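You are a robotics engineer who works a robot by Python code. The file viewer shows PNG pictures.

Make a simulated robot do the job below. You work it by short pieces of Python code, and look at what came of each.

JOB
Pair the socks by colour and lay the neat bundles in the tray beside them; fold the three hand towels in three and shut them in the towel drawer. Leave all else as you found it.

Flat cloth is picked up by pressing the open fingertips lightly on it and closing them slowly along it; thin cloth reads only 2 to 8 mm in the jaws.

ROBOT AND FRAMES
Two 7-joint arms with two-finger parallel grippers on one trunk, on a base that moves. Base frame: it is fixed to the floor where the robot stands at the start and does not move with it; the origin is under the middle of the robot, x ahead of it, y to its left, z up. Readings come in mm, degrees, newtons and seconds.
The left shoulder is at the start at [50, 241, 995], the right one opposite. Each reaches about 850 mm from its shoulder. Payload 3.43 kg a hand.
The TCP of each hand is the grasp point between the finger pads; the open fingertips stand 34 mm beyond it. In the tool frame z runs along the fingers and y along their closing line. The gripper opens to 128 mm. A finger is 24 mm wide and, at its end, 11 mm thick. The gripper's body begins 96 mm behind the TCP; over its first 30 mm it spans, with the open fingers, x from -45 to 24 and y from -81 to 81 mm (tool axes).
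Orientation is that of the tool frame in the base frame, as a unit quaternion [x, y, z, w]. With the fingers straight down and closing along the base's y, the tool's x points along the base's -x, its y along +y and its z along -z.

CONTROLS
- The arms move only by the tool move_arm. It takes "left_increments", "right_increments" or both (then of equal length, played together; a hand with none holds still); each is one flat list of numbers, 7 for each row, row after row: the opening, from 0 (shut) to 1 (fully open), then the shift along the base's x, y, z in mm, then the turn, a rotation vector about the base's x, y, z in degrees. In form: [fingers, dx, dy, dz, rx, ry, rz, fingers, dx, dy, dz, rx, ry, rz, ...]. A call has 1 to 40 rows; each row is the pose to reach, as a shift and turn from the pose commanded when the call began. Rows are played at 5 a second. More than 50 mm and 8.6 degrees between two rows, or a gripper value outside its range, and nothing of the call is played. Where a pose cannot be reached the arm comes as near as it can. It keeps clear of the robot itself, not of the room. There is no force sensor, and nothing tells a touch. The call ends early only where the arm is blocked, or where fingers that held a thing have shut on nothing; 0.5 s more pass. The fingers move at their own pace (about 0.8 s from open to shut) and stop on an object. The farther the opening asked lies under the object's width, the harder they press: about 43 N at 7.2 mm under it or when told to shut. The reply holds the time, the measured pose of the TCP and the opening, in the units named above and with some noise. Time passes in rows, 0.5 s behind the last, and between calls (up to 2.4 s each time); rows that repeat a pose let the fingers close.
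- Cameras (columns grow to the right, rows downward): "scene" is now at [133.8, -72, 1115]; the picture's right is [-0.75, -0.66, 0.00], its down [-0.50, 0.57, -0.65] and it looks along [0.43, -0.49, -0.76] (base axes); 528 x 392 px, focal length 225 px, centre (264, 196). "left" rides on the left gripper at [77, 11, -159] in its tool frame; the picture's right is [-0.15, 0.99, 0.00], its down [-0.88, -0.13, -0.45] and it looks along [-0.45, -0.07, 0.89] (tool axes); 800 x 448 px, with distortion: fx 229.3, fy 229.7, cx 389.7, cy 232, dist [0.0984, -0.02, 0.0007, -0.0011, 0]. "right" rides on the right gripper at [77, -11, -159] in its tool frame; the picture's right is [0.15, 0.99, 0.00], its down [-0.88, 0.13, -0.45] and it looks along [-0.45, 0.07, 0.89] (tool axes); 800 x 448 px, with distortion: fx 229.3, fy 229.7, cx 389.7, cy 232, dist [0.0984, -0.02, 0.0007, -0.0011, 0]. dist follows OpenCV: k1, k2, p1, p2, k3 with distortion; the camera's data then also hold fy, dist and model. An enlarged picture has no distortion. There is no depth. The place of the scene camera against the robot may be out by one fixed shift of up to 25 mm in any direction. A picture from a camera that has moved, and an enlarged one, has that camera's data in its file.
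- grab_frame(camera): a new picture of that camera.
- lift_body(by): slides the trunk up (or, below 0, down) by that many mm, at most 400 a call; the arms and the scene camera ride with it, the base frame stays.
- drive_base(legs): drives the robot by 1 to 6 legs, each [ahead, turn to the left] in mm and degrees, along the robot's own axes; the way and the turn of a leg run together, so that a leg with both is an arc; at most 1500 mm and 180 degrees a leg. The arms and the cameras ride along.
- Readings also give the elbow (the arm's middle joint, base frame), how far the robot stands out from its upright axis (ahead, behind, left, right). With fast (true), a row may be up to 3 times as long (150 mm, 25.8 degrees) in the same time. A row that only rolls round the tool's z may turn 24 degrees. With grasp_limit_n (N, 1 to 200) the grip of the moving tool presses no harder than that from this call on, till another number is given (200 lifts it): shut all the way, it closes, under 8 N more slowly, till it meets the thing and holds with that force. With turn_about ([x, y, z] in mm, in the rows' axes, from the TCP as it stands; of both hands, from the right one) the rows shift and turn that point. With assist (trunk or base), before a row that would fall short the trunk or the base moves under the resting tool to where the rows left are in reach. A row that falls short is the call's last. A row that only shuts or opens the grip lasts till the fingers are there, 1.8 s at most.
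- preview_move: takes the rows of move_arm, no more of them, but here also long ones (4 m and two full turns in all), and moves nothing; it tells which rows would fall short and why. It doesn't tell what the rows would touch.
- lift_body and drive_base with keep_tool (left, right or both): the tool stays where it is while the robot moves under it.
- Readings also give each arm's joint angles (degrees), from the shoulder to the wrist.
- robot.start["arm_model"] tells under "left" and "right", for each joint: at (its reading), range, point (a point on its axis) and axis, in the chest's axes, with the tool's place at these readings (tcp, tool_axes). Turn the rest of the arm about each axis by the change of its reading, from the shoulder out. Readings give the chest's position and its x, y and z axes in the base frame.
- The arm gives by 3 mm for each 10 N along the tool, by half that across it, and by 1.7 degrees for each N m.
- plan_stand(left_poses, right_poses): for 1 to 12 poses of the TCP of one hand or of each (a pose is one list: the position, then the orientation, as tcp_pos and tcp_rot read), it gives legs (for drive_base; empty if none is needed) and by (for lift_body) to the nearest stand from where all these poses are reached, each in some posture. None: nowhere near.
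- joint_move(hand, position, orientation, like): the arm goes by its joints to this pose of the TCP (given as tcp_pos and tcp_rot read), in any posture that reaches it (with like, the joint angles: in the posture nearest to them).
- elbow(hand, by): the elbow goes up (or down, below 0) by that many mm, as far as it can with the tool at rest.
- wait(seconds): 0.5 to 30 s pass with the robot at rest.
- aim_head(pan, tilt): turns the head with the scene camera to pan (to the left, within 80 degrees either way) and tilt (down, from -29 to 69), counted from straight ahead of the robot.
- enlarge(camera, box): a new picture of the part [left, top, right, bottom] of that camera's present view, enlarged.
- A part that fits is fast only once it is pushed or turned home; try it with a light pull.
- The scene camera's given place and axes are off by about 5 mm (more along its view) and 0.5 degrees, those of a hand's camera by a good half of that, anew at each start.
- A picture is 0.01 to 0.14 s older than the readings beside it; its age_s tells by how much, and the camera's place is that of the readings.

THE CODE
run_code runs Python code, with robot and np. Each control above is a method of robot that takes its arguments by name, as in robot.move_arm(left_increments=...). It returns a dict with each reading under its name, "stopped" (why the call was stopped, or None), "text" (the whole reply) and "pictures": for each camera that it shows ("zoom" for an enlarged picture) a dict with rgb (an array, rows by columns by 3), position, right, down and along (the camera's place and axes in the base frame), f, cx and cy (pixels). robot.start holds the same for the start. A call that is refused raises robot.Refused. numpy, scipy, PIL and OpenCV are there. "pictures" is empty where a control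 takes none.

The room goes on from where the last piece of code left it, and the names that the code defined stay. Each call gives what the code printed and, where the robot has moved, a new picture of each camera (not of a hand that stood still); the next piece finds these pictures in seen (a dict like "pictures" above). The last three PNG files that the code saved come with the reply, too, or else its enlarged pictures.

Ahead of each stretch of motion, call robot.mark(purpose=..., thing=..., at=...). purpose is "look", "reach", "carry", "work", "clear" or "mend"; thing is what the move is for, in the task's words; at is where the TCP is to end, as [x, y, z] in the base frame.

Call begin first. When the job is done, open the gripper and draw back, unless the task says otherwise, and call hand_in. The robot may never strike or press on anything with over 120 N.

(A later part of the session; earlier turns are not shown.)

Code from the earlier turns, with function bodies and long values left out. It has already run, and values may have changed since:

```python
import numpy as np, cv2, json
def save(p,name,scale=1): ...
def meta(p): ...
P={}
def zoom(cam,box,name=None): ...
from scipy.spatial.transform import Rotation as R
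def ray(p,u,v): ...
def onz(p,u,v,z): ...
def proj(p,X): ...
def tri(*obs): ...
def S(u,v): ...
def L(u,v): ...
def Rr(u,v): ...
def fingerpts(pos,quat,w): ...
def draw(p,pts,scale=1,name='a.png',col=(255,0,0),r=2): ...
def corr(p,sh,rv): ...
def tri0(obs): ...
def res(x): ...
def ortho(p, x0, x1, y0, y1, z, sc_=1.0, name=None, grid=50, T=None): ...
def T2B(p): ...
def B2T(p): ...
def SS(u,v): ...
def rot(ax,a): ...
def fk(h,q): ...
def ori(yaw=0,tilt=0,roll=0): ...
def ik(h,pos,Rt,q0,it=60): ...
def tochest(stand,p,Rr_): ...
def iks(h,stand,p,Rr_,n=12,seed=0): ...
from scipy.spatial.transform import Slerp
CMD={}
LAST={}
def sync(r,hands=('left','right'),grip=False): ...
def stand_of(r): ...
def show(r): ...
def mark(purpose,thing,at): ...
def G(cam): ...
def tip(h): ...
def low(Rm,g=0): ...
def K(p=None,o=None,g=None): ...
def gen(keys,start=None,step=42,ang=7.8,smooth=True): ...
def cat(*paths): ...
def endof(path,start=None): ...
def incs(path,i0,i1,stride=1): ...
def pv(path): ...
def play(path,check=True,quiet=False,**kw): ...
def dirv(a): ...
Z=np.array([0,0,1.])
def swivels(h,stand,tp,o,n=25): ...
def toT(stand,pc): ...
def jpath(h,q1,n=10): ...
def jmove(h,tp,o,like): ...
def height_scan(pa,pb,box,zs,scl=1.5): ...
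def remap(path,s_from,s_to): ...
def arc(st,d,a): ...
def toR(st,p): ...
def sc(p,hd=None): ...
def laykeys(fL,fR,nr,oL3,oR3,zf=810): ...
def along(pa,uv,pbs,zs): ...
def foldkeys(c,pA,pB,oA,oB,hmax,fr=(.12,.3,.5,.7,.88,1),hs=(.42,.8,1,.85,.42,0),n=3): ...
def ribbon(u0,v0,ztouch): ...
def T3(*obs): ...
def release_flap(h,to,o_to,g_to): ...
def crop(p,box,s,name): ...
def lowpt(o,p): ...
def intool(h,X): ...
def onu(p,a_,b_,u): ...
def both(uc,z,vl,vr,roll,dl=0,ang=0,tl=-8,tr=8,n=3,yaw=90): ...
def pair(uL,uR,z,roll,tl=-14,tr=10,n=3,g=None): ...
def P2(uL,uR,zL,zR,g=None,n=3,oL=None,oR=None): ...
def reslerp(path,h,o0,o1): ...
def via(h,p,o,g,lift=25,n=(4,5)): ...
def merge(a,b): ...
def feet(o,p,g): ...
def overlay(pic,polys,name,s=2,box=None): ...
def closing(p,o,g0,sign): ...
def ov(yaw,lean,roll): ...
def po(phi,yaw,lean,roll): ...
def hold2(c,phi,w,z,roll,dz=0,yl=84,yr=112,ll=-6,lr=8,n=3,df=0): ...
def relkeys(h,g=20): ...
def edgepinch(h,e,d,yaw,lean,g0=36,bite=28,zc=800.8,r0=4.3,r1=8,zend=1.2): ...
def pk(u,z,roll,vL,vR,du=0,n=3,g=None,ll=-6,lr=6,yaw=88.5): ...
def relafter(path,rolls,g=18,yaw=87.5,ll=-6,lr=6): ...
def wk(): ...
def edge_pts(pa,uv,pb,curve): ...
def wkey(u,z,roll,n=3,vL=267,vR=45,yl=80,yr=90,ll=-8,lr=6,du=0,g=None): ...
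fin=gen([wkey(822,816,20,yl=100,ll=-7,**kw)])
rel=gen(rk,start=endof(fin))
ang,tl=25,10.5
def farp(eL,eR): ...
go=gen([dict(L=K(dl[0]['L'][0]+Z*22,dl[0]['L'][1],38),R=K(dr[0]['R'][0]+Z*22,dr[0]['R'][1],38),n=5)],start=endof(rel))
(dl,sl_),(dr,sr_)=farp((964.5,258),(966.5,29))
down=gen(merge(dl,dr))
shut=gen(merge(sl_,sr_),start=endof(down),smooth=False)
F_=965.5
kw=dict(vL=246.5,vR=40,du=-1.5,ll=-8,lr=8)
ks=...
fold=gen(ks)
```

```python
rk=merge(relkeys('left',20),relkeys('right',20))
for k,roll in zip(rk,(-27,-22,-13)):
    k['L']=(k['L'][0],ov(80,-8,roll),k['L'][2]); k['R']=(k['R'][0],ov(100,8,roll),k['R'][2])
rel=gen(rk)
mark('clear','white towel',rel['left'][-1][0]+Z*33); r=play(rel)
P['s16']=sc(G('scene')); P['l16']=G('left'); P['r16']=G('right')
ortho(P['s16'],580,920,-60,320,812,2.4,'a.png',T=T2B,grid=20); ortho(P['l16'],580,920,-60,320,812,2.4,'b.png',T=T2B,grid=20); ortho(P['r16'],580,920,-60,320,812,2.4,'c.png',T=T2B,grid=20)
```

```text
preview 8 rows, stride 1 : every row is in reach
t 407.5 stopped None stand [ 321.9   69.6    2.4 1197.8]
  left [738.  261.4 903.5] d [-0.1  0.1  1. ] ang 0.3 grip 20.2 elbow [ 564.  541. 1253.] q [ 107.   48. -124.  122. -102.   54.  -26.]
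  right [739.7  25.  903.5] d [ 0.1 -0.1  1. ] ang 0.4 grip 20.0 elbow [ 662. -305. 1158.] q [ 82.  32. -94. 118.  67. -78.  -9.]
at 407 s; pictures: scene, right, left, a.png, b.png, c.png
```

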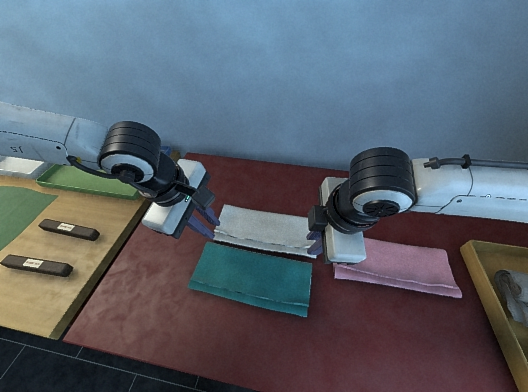

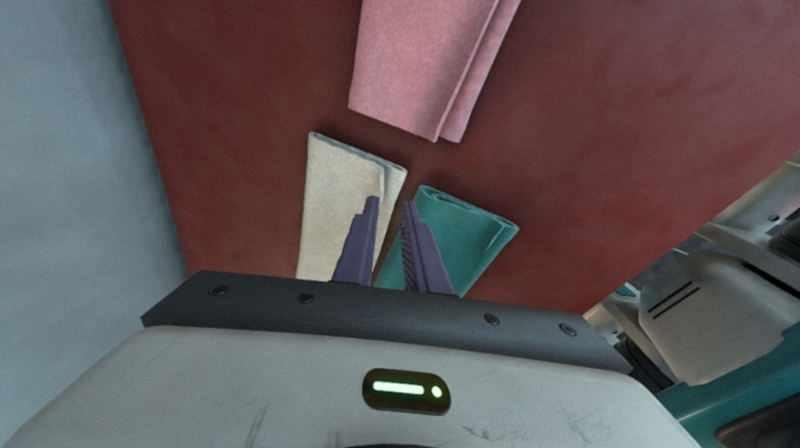

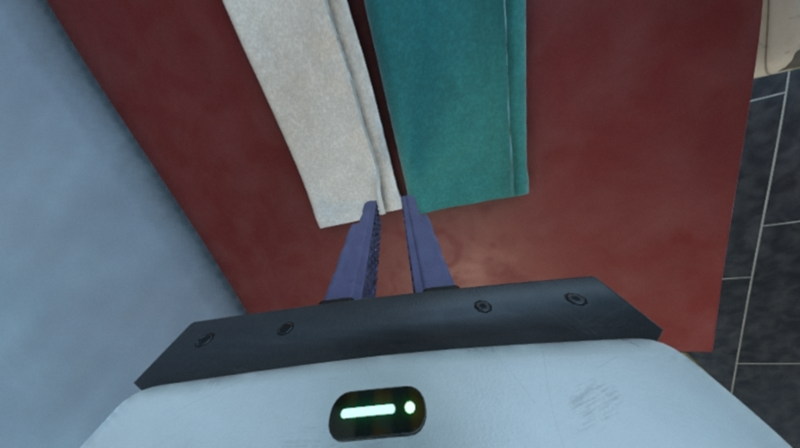

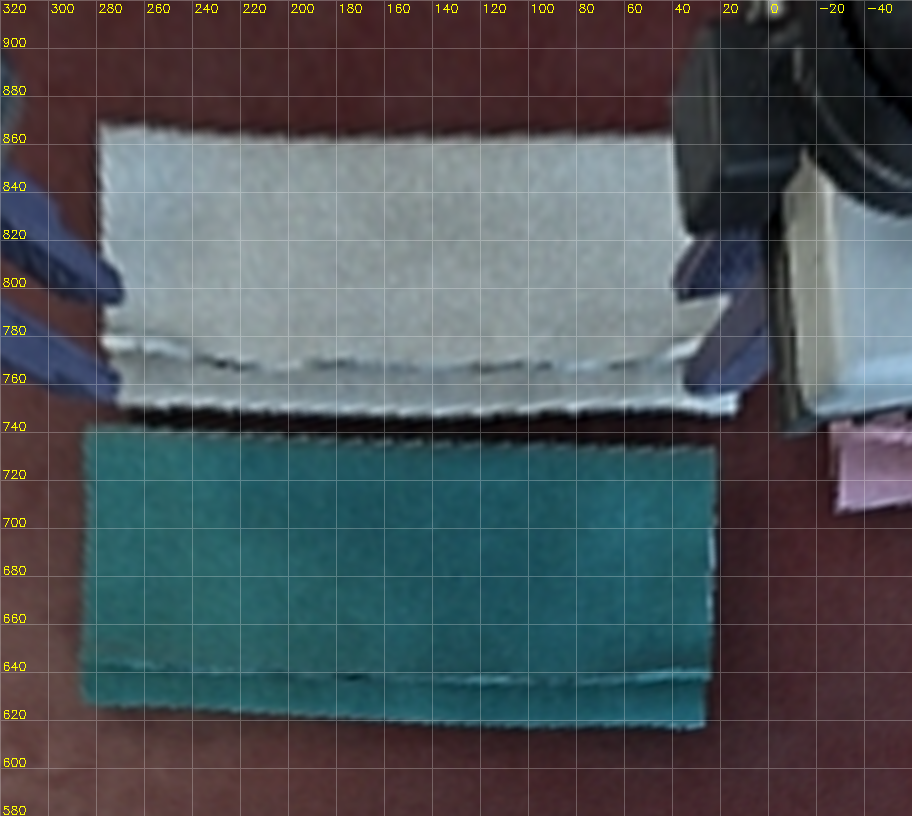

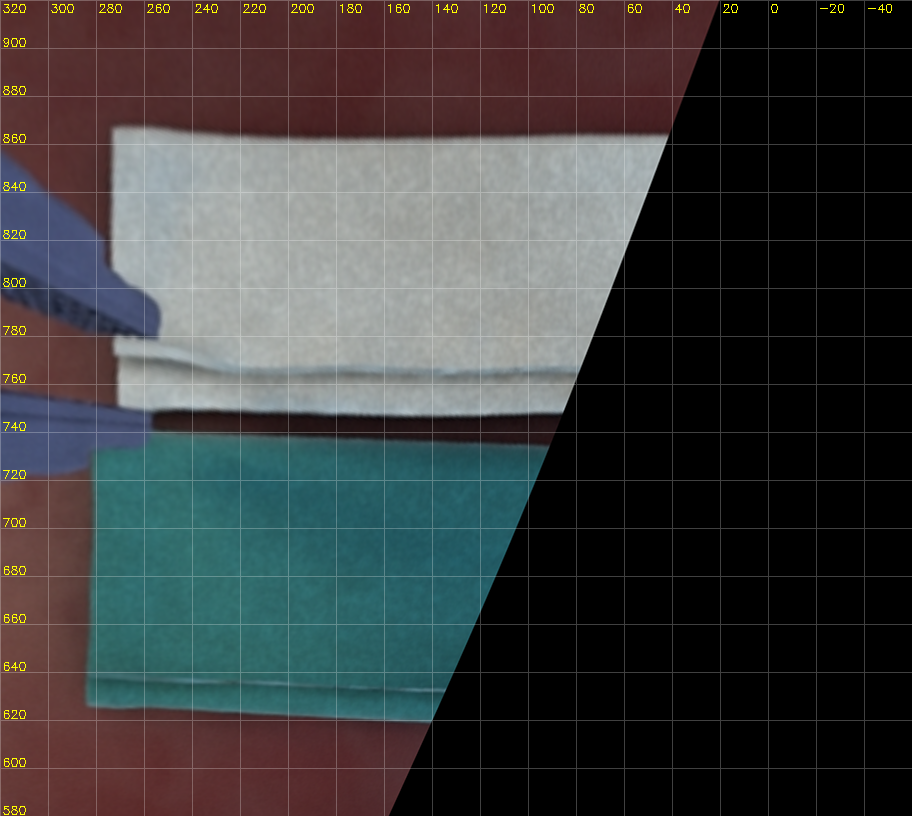

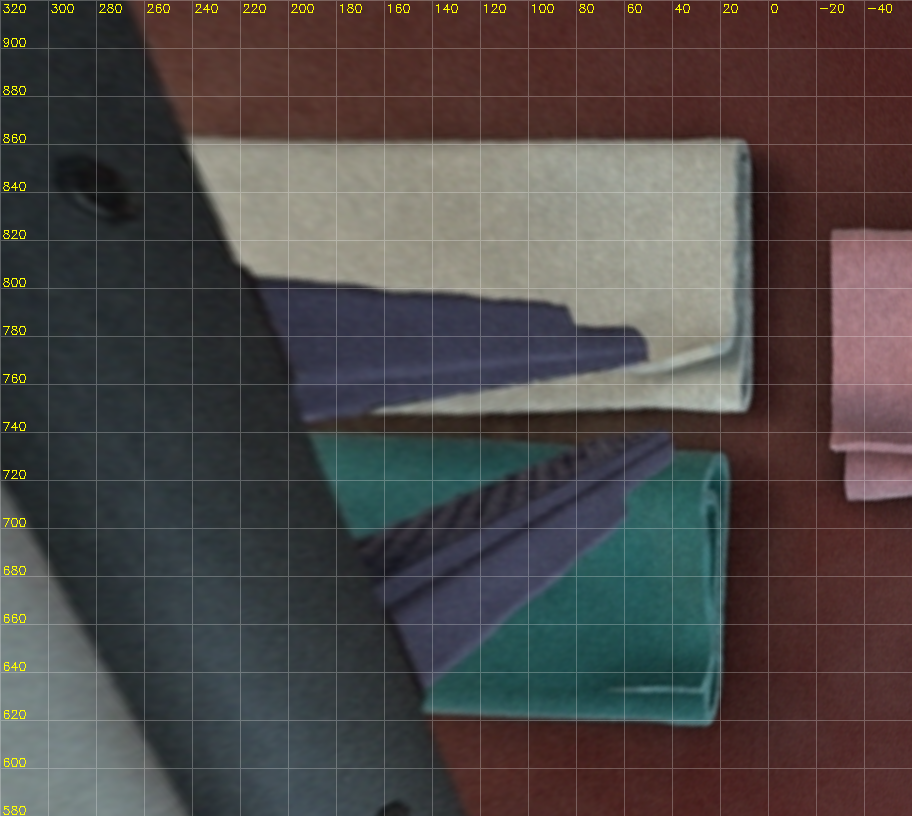

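```python
st0=stand_of(LAST)
def endposes(uL,vL,uR,vR,z,fL,fR,s=9): return dict(L=K([uL,vL,z],ov(180,-s,-fL)),R=K([uR,vR,z],ov(0,s,-fR)),n=2)
def wristd(st,h,p,o):
    w=np.array(p)-o.apply([0,0,300]); q=toR(st,w); q[2]=w[2]-st[3]; sh=np.array([50,241 if h=='left' else -241,0]); return np.linalg.norm(q-sh),q[:2].round()
for st in [(150,62,-8),(150,62,-14),(165,62,-12),(175,62,-14),(175,62,-20)]:
    st=np.r_[st,1197.]; print('stand',st)
    for nm,k in [('white',endposes(806,258,806,27,805,0,0)),('pink',endposes(770,-43,770,-274,805,0,0)),('teal',endposes(685,267,676,38,805,0,0)),('drawer',endposes(405,-160,405,-362,675,0,0))]:
        print('  ',nm,[(round(a),b) for a,b in (wristd(st,'left',*k['L'][:2]),wristd(st,'right',*k['R'][:2]))])
    print('   corner',toR(st,[300,-17,0]).round(),'handle',toR(st,[262,-175,0]).round())
```

```text
stand [ 150.   62.   -8. 1197.]
   white [(581, array([616., 332.])), (668, array([661.,  10.]))]
   pink [(618, array([622.,  29.])), (627, array([ 667., -293.]))]
   teal [(462, array([495., 324.])), (548, array([531.,   3.]))]
   drawer [(496, array([ 277., -138.])), (399, array([ 318., -431.]))]
   corner [160. -57.   0.] handle [ 144. -219.    0.]
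stand [ 150.   62.  -14. 1197.]
   white [(558, array([578., 394.])), (692, array([656.,  79.]))]
   pink [(592, array([616.,  94.])), (652, array([ 694., -222.]))]
   teal [(440, array([458., 374.])), (572, array([528.,  58.]))]
   drawer [(480, array([ 290., -108.])), (414, array([ 361., -395.]))]
   corner [165. -40.   0.] handle [ 166. -203.    0.]
stand [ 165.   62.  -12. 1197.]
   white [(551, array([576., 371.])), (670, array([644.,  53.]))]
   pink [(588, array([604.,  69.])), (629, array([ 671., -249.]))]
   teal [(433, array([456., 355.])), (550, array([515.,  37.]))]
   drawer [(481, array([ 271., -121.])), (400, array([ 333., -411.]))]
   corner [148. -49.   0.] handle [ 144. -212.    0.]
stand [ 175.   62.  -14. 1197.]
   white [(533, array([553., 388.])), (668, array([632.,  73.]))]
   pink [(571, array([591.,  88.])), (627, array([ 670., -228.]))]
   teal [(415, array([434., 368.])), (548, array([503.,  52.]))]
   drawer [(473, array([ 266., -114.])), (399, array([ 337., -401.]))]
   corner [140. -46.   0.] handle [ 142. -209.    0.]
stand [ 175.   62.  -20. 1197.]
   white [(512, array([510., 444.])), (692, array([621., 139.]))]
   pink [(545, array([579., 149.])), (653, array([ 690., -156.]))]
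   teal [(395, array([393., 411.])), (572, array([495., 105.]))]
   drawer [(457, array([276., -86.])), (416, array([ 377., -364.]))]
   corner [144. -31.   0.] handle [ 163. -193.    0.]
at 407 s; pictures: none, as the robot has not moved
```

```python
stD=arc(arc(st0,-157,0),0,-13.5); print(stD)
cur={h:[(tip(h),CMD[h][1],CMD[h][2])] for h in CMD}; after=remap(cur,st0,stD); start={h:after[h][0] for h in after}; print({h:start[h][0].round() for h in start})
for tl_ in (22,30):
  for vb in (-245,-268):
    oH=ov(90,0,-tl_); fz=oH.apply([0,0,1]); bar=np.array([452,vb,699.]); g=bar+fz*14
    ks=[dict(R=K([470,-150,900],ov(90,4,-15)),n=4),dict(R=K(g-fz*110+[-10,0,0],oH,34),n=4),dict(R=K(g),n=3),dict(R=K(g-[190,0,0]),n=6),dict(R=K(g-[190,0,0]-fz*50),n=2)]
    print(tl_,vb); pv(remap(gen(ks,start=start),stD,st0))
```

```text
[ 165.    62.9  -11.1 1197.8]
{'left': array([621., 146., 870.]), 'right': array([569., -75., 870.])}
22 -245
preview 22 rows, stride 1 : right hand would fall short: row 5, 6, 7, 8, 9, 10, 22 (row 5: joint 4 at its end (1 is at the shoulder); short by 19.0 mm and 1.0 degrees; no clear posture reaches the last pose from here; it does with the base 100.0 mm ahead and 0.0 to the left; it does with the tool turned by [-1.0, -15.0, 0.0] degrees about the base axes; with assist the robot looks for a place from which the rows are in reach)
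22 -268
preview 23 rows, stride 1 : right hand would fall short: row 5, 6, 7, 8, 9, 10, 11 (row 5: joint 4 at its end (1 is at the shoulder); short by 17.0 mm and 1.0 degrees; another posture of the arm reaches the last pose; with assist the robot looks for a place from which the rows are in reach)
30 -245
preview 23 rows, stride 1 : right hand would fall short: row 5, 6, 7, 8, 9, 10, 11, 12 (row 5: joint 4 at its end (1 is at the shoulder); short by 19.0 mm and 2.0 degrees; another posture of the arm reaches the last pose; with assist the robot looks for a place from which the rows are in reach)
30 -268
preview 23 rows, stride 1 : right hand would fall short: row 5, 6, 7, 8, 9, 10, 11, 12 (row 5: joint 4 at its end (1 is at the shoulder); short by 21.0 mm and 2.0 degrees; another posture of the arm reaches the last pose; with assist the robot looks for a place from which the rows are in reach)
at 407 s; pictures: scene
```

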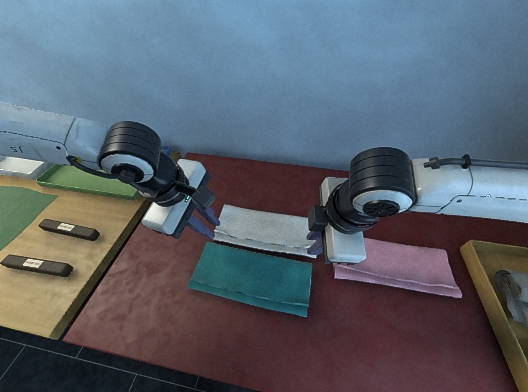

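```python
mark('reach','towel drawer handle',[444,-262,718])
r=robot.drive_base(legs=[[-157,0],[0,-13.5]]); sync(r); show(r)
robot.aim_head(pan=-18,tilt=52)
P['s19']=sc(G('scene')); save(P['s19'],'a.png',2)
```

```text
t 410.0 stopped None stand [ 165.7   61.3  -10.9 1197.9]
  left [616.8 151.  903.3] d [0. 0. 0.] ang 0.0 grip 20.2 elbow [ 513.  463. 1253.] q [ 107.   48. -124.  122. -102.   54.  -26.]
  right [562.7 -79.1 902.9] d [0. 0. 0.] ang 0.0 grip 20.0 elbow [ 409. -381. 1157.] q [ 82.  32. -94. 118.  67. -78.  -9.]
at 411 s; pictures: scene, right, left, a.png
```

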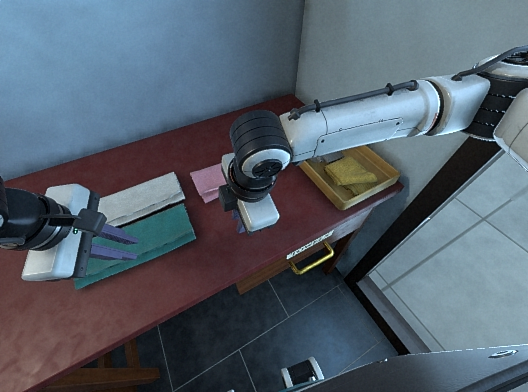

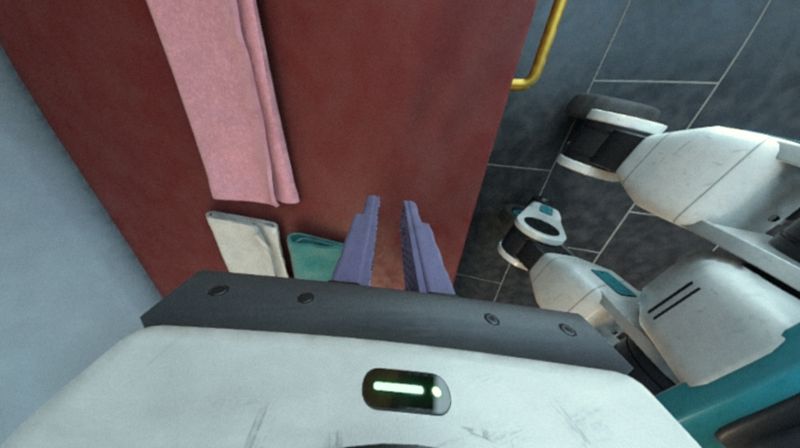

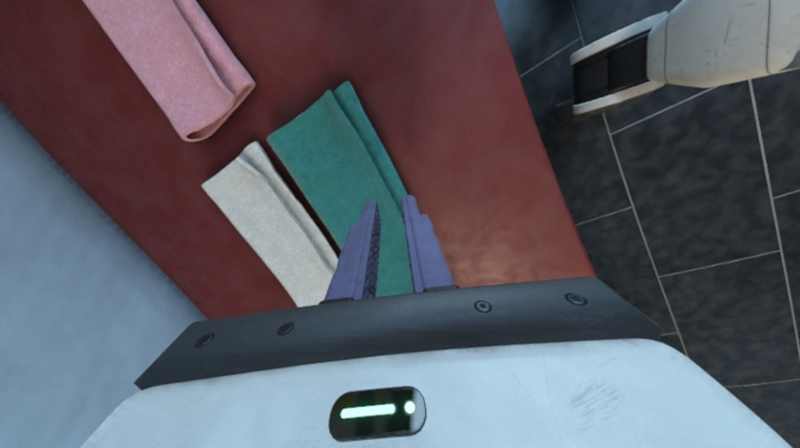

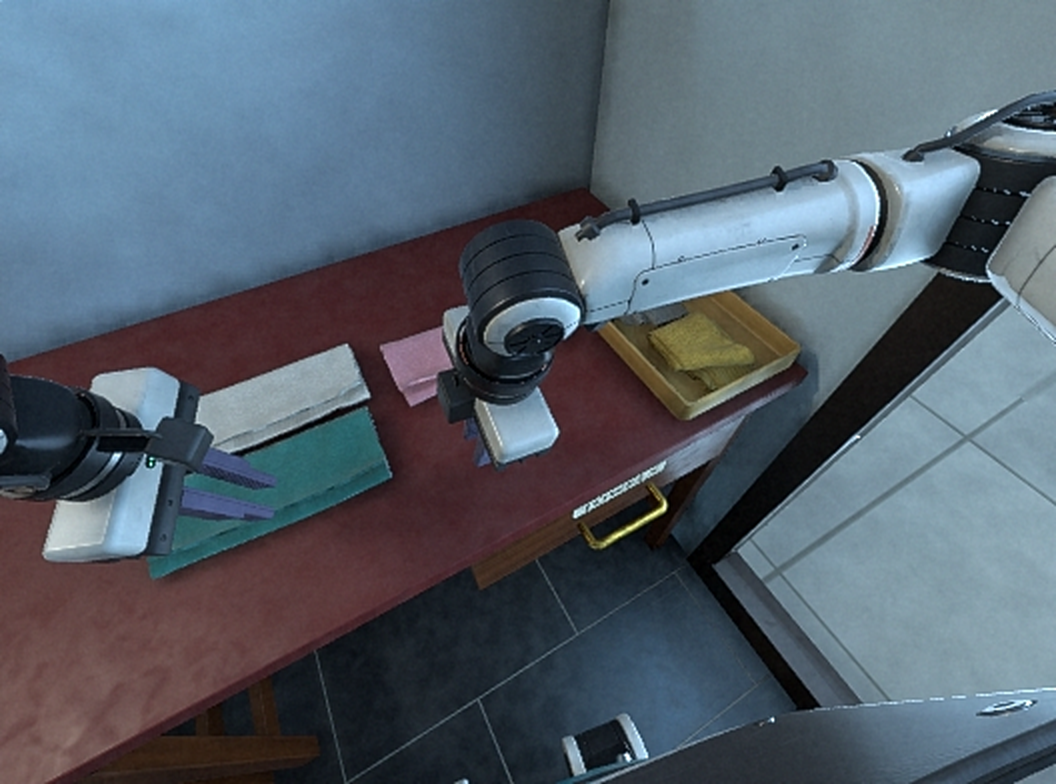

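```python
P['zs']=sc(zoom('scene',[265,215,365,295])); P['zr']=zoom('right',[470,0,620,120])
save(P['zs'],'a.png',2); save(P['zr'],'b.png',2)
```

```text
at 411 s; pictures: a.png, b.png
```

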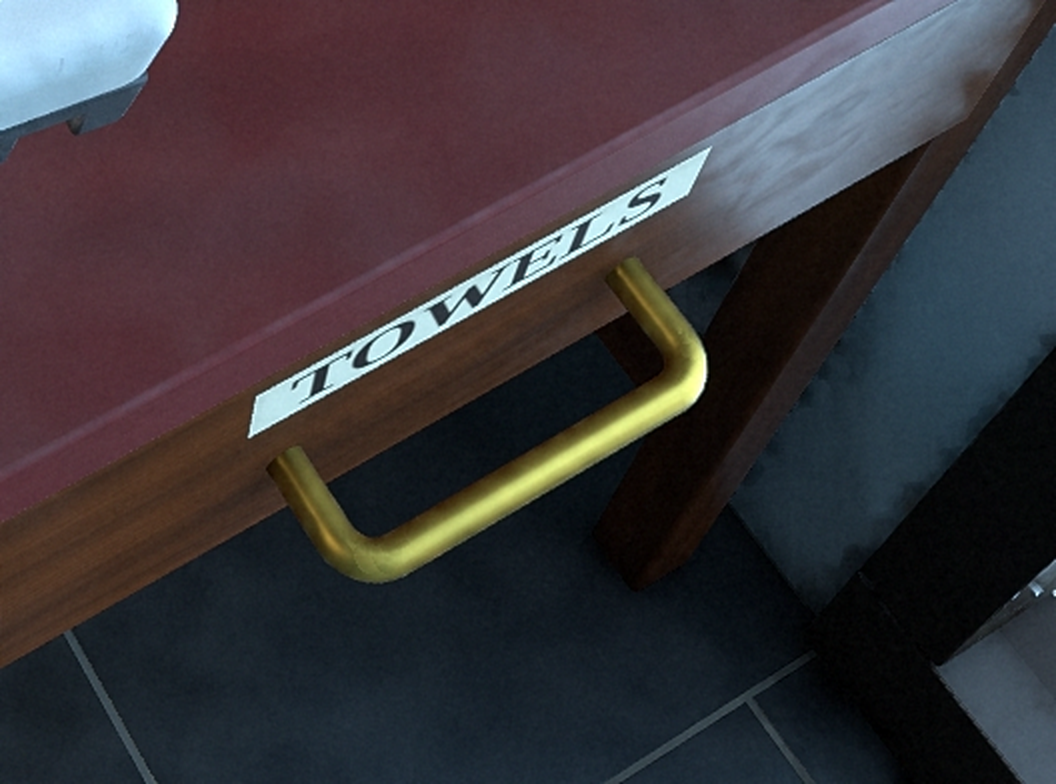

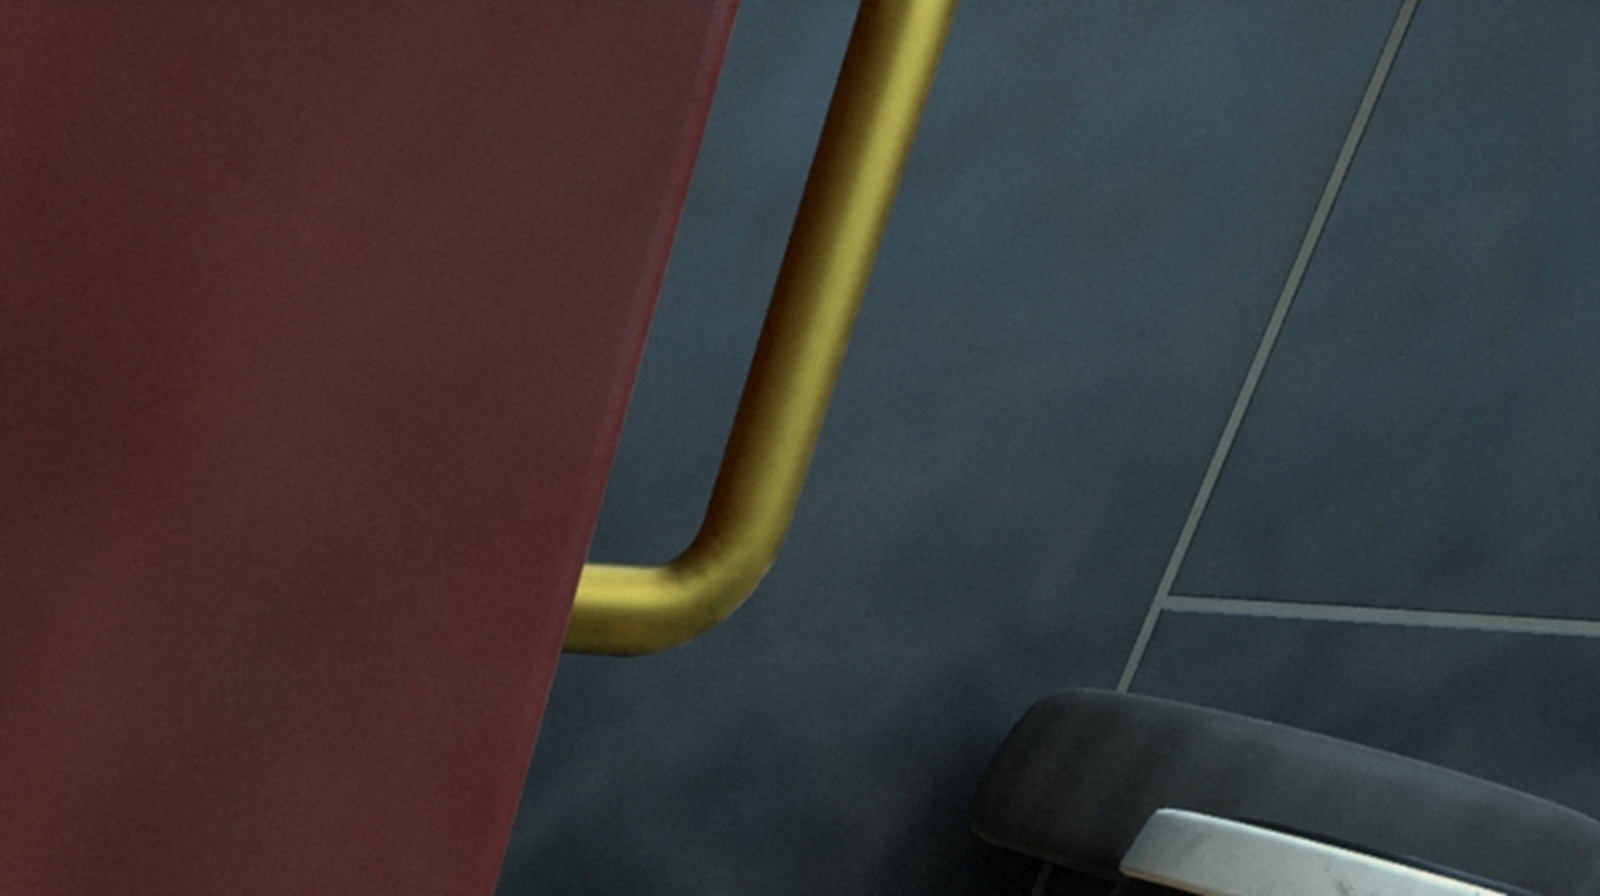

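```python
zs,zr=P['zs'],P['zr']
barr=[(745,530),(775,430),(820,280),(865,135),(910,0)]
for uv in [(430,537),(500,496),(570,455)]: print(uv,edge_pts(zs,uv,zr,barr))
print('bend',T3((zs,183,278),(zr,358,292)))
for nm,px in [('post L',(285,460)),('post R',(623,270)),('front bottom',(0,665)),('front bottom2',(960,122)),('front top',(0,522))]: print(nm,onu(zs,px[0]/2,px[1]/2,490))
for z in (699,705,711): print(z,[B2T(onz(zs,x/2,y/2,z)).round(1) for x,y in [(500,475),(510,512),(690,380)]])
```

```text
(430, 537) (array([ 452.8, -200.8,  689.8]), 0.1, array([778.1, 419.7]))
(500, 496) (array([ 452.9, -224.9,  689.5]), 0.1, array([841.7, 210. ]))
(570, 455) (array([ 452.7, -247.4,  692.3]), 1.2, array([910.,   0.]))
bend (array([ 455.5, -180.1,  696.3]), [0.2, 0.2])
post L [ 490.  -176.4  693.5]
post R [ 490.  -296.3  695.2]
front bottom [490.  -83.4 653.8]
front bottom2 [ 490.  -446.9  656.1]
front top [490.  -85.8 764.8]
699 [array([ 455.6, -225.2,  699. ]), array([ 445.7, -221.3,  699. ]), array([ 452. , -289.7,  699. ])]
705 [array([ 454.2, -222.9,  705. ]), array([ 444.4, -219.1,  705. ]), array([ 450.7, -286.9,  705. ])]
711 [array([ 452.8, -220.7,  711. ]), array([ 443., -217.,  711.]), array([ 449.3, -284. ,  711. ])]
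at 411 s; pictures: none, as the robot has not moved
```

```python
oH=ov(90,0,-22); fz=oH.apply([0,0,1]); bar=np.array([452.7,-255,692.]); gH=bar+fz*16
oLw=ov(180,-9,-2); pLw=np.array([806,259,865.])
sl=Slerp([0,1],R.concatenate([CMD['left'][1],oLw])); l0=tip('left')
def lk(f): return K(l0+(pLw-l0)*f+Z*25*np.sin(np.pi*f),sl(f),20+28*f)
app=gen([dict(R=K([505,-190,848],ov(90,4,-2),26),L=lk(.33),n=5),dict(R=K([440,-250,790],ov(90,0,-10),30),L=lk(.67),n=5),dict(R=K(gH-fz*50,oH,30),L=lk(1),n=5)])
rest=gen([dict(R=K(gH),n=3),dict(R=K(gH-[195,0,0]),n=7),dict(R=K(gH-[195,0,0]-fz*45),n=2)],start=endof(app))
if pv(cat(app,rest)):
    mark('reach','towel drawer handle',gH-fz*34); r=play(app,check=False); sync(r)
    P['zr']=zoom('right',[290,110,490,280]); P['zs']=sc(zoom('scene',[265,215,365,295])); save(P['zr'],'a.png',2); save(P['zs'],'b.png',2)
```

```text
preview 27 rows, stride 1 : every row is in reach
t 415.0 stopped None stand [ 165.7   61.4  -10.9 1198.4]
  left [804.8 264.4 898.3] d [-0.   0.1 -0.3] ang 0.2 grip 48.2 elbow [ 539.  429. 1220.] q [  97.   41. -118.   64.  -67.   66.   28.]
  right [ 426.5 -254.8  754.8] d [-0.7  0.2 -0.2] ang 0.2 grip 29.0 elbow [ 214. -484. 1124.] q [  56.   70. -110.  131.   19.  -55.  -13.]
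at 415 s; pictures: scene, right, left, a.png, b.png
```

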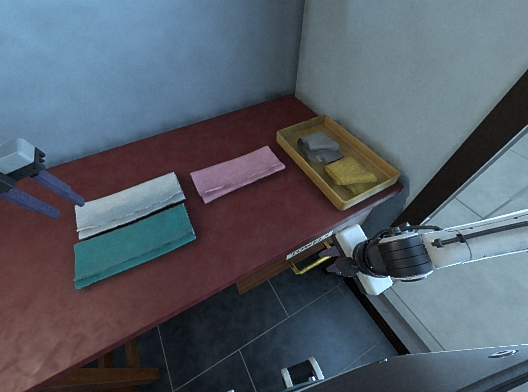

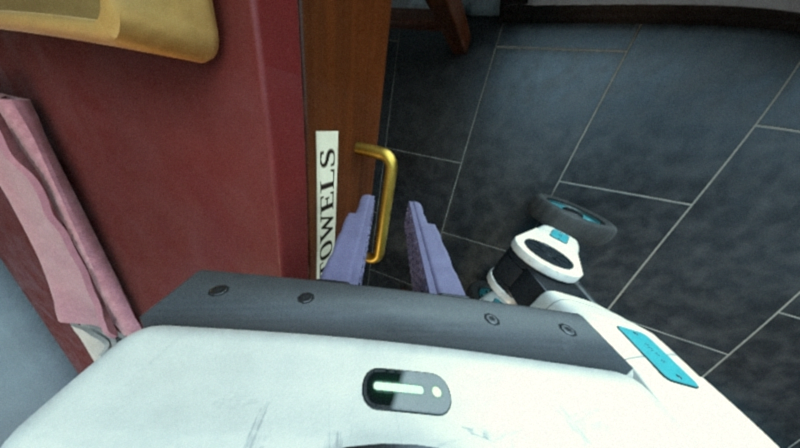

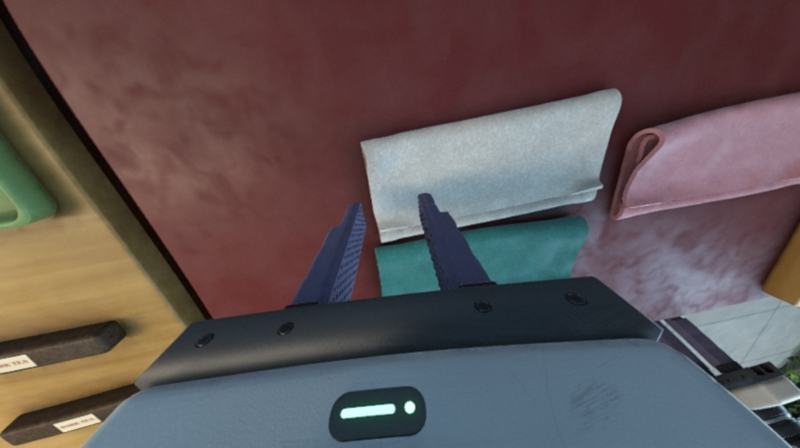

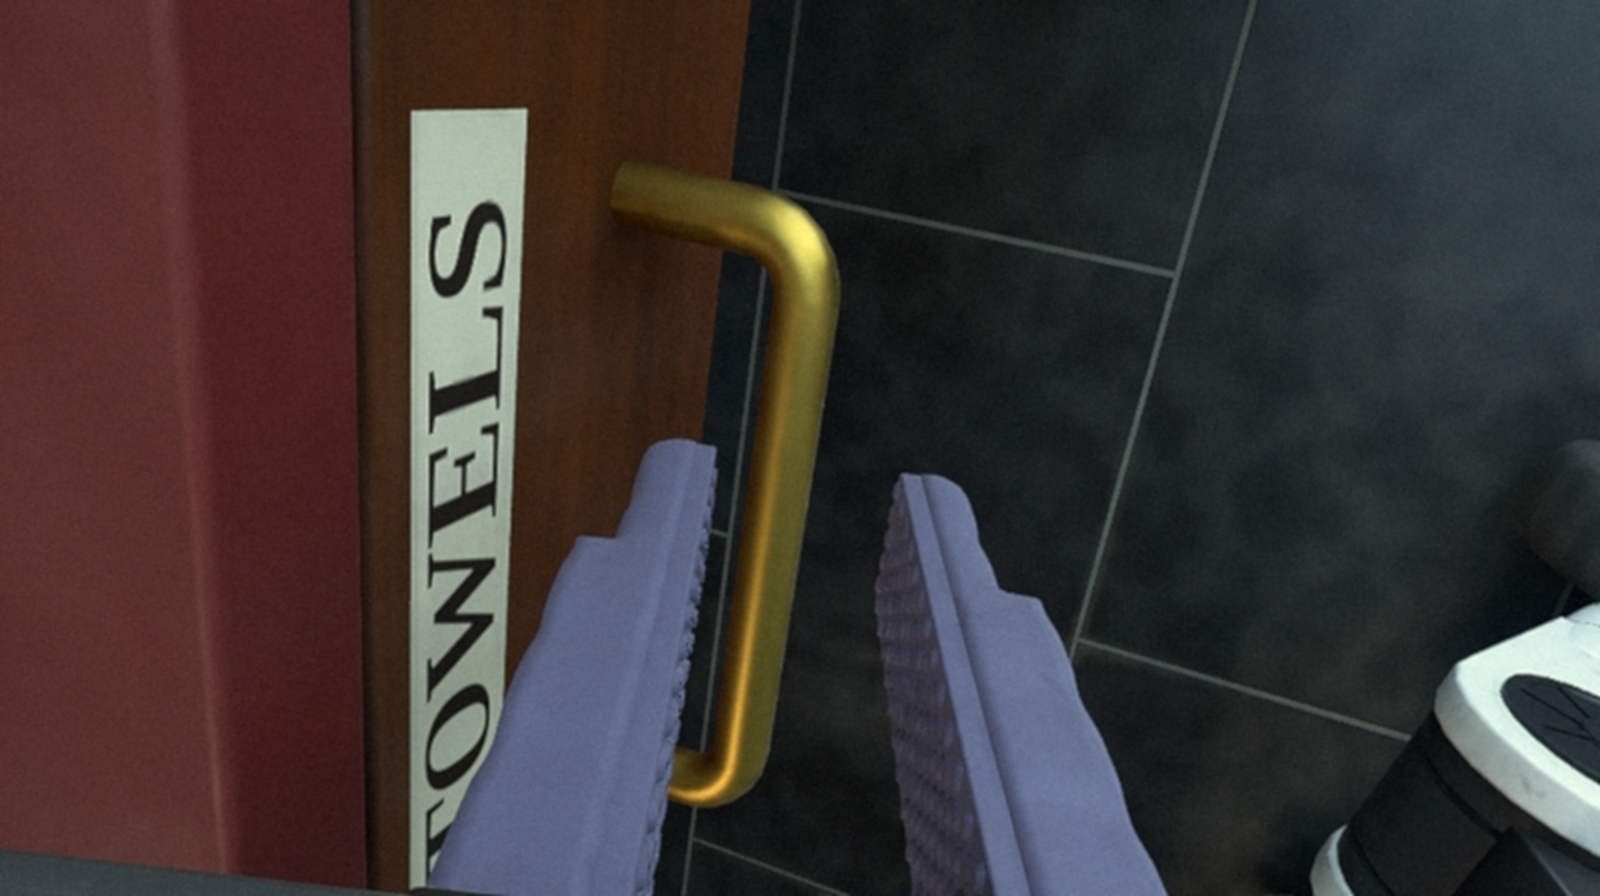

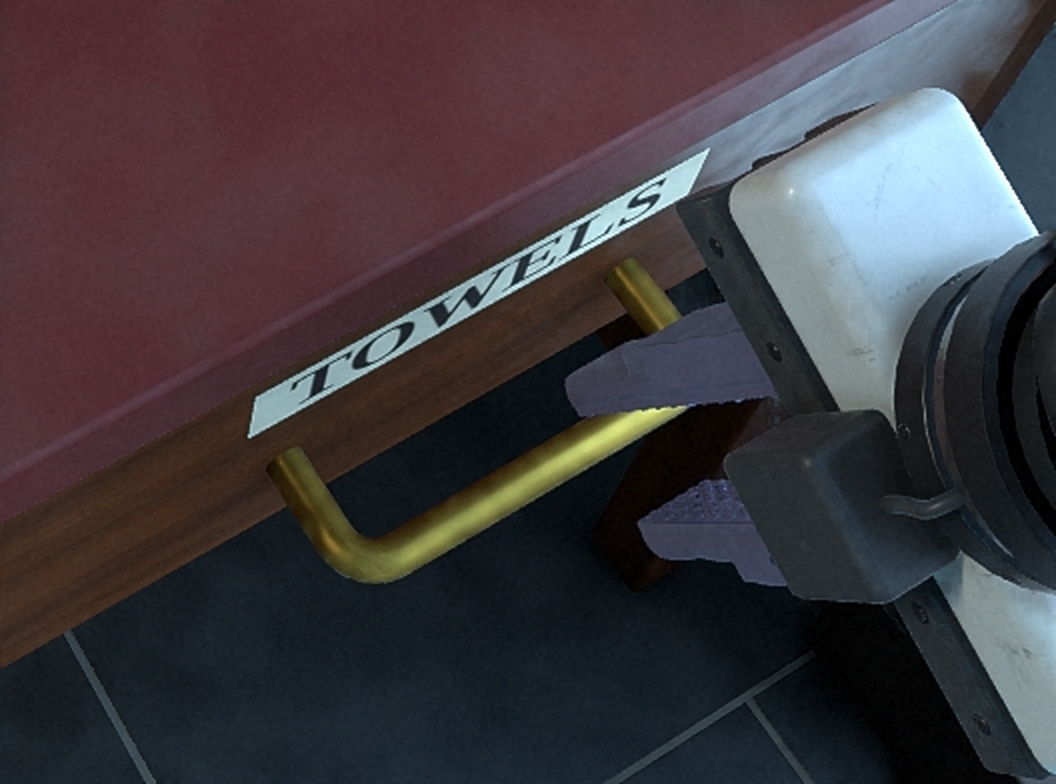

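```python
zs,zr=P['zs'],P['zr']
barr=[(800,290),(780,450),(758,600),(738,760)]
for uv in [(430,537),(500,496),(570,455)]:
    X=edge_pts(zs,uv,zr,barr); print(uv,X,intool('right',X[0]))
print('posts',T3((zs,311,135),(zr,311,94)))
print(LAST['stands out'],LAST['right_elbow'])
s=sc(G('scene'))
for nm,px in [('door sill',(365,283)),('sill2',(400,350)),('frame foot',(350,285)),('wall foot',(345,278))]: print(nm,B2T(onz(s,px[0],px[1],0)))
```

```text
(430, 537) (array([ 449.2, -195.4,  707.1]), 0.3, array([738., 760.])) [-59.3  -3.2  18.8]
(500, 496) (array([ 447.8, -216.8,  712.6]), 0.0, array([747.7, 682.8])) [-37.9  -3.9  13.2]
(570, 455) (array([ 447.3, -239.7,  714.7]), 0.0, array([761. , 579.3])) [-15.   -4.3  11. ]
posts (array([ 491.9, -297.7,  693.4]), [1.1, 1.1])
[680.0, 280.0, 500.0, 590.0] [64.0, -525.0, 1124.0]
door sill [ 385.9 -676.1    0. ]
sill2 [  74.2 -597.4    0. ]
frame foot [ 418.2 -595.     0. ]
wall foot [ 461.4 -596.6    0. ]
at 415 s; pictures: none, as the robot has not moved
```

```python
for px in barr: 
    X=B2T(onz(zr,px[0]/2,px[1]/2,693)); print(X,intool('right',X))
gH=np.array([452.5,-255,693.])+fz*16
grip=gen([dict(R=K(gH),n=3),dict(R=K(None,None,0),n=4),dict(n=1)],smooth=False)
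mark('reach','towel drawer handle',gH-fz*34); r=play(grip)
save(zoom('right',[290,110,490,280]),'a.png',1.5)
```

```text
[ 455.7 -287.1  693. ] [32.4 -4.  34.1]
[ 455.1 -256.8  693. ] [ 2.1 -3.5 34. ]
[ 455.2 -224.5  693. ] [-30.2  -3.5  34.1]
[ 454.6 -185.7  693. ] [-68.9  -2.9  33.9]
preview 8 rows, stride 1 : every row is in reach
t 417.8 stopped None stand [ 165.7   61.4  -10.9 1198.4]
  left [804.8 264.2 898.4] d [ 0.1 -0.2  0.1] ang 0.0 grip 48.2 elbow [ 538.  429. 1221.] q [  97.   41. -118.   64.  -67.   65.   28.]
  right [ 448.4 -255.4  710.7] d [ 2.6 -0.3  1. ] ang 0.6 grip 11.8 elbow [ 238. -472. 1099.] q [  52.   64. -109.  121.   16.  -51.  -11.]
at 418 s; pictures: scene, right, a.png
```

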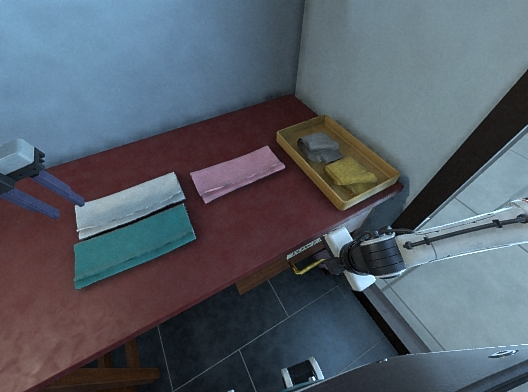

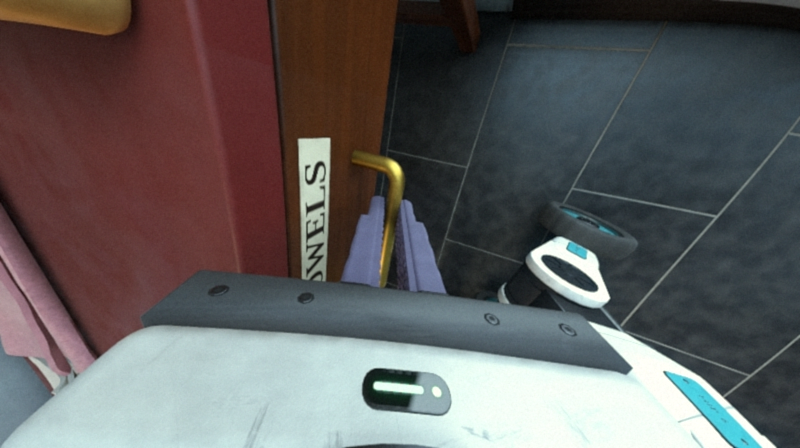

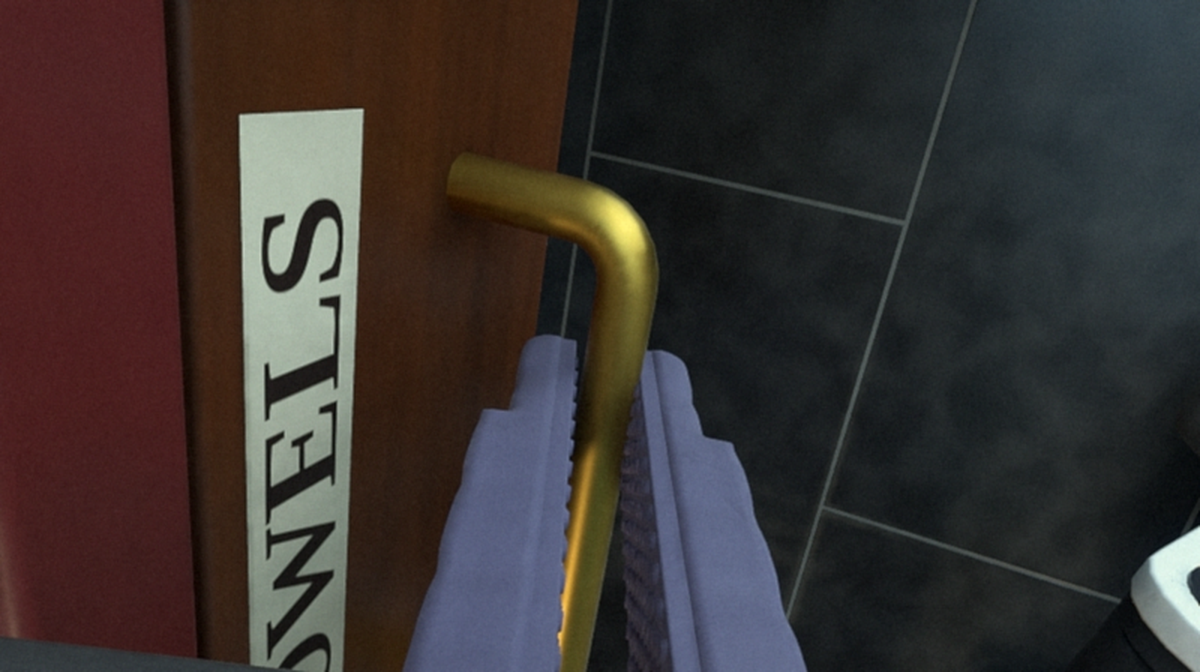

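```python
gH2=gH+[2.5,0,1]
mark('work','towel drawer',gH2-fz*34-[175,0,0])
r=play(gen([dict(R=K(gH2-[20,0,0]),n=3),dict(R=K(gH2-[160,0,0]),n=7),dict(R=K(gH2-[175,0,0]),n=2)]))
P['s19']=sc(G('scene')); save(P['s19'],'a.png',2); print(LAST['stands out'])
```

```text
preview 12 rows, stride 1 : every row is in reach
t 420.6 stopped None stand [ 165.7   61.4  -10.9 1198.2]
  left [805.2 264.1 898. ] d [ 0.4 -0.3 -0.3] ang 0.0 grip 48.2 elbow [ 538.  429. 1221.] q [  97.   41. -118.   64.  -67.   65.   28.]
  right [ 281.2 -255.8  711. ] d [ 7.9 -0.8  0.3] ang 1.4 grip 11.8 elbow [ 152. -486. 1119.] q [  32.   77. -118.  133.  -23.  -54.    8.]
[680.0, 280.0, 500.0, 600.0]
at 421 s; pictures: scene, right, a.png
```

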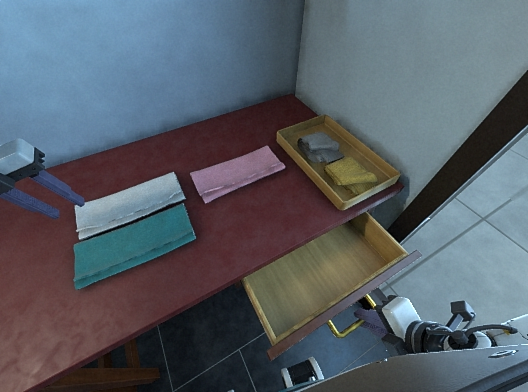

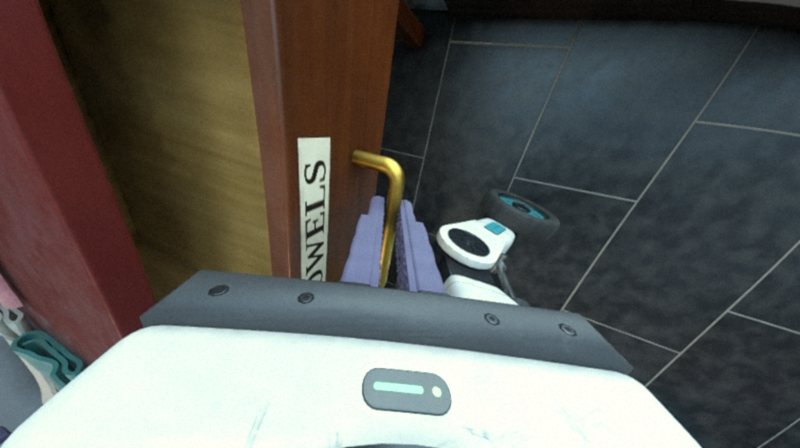

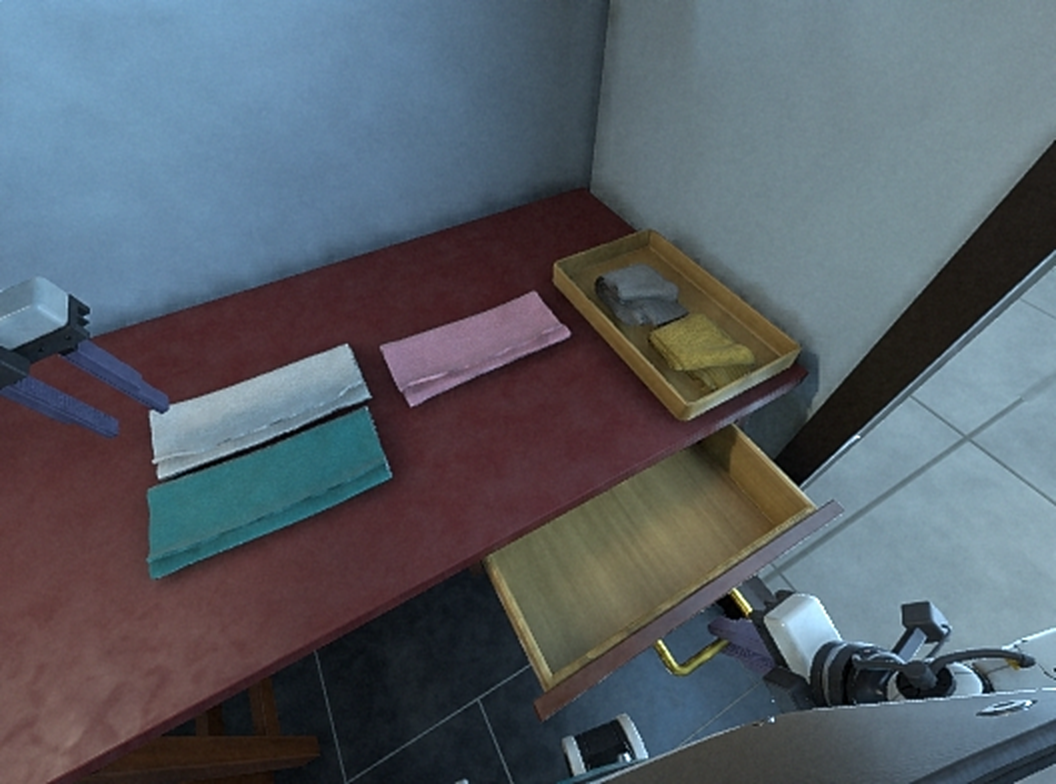

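```python
P['zs']=sc(zoom('scene',[225,200,435,365])); save(P['zs'],'a.png',2)
P['zr']=zoom('right',[40,0,420,300]); save(P['zr'],'b.png',2)
ortho(P['zs'],280,560,-480,20,750,2.2,'c.png',T=T2B,grid=20)
```

```text
at 421 s; pictures: a.png, b.png, c.png
```

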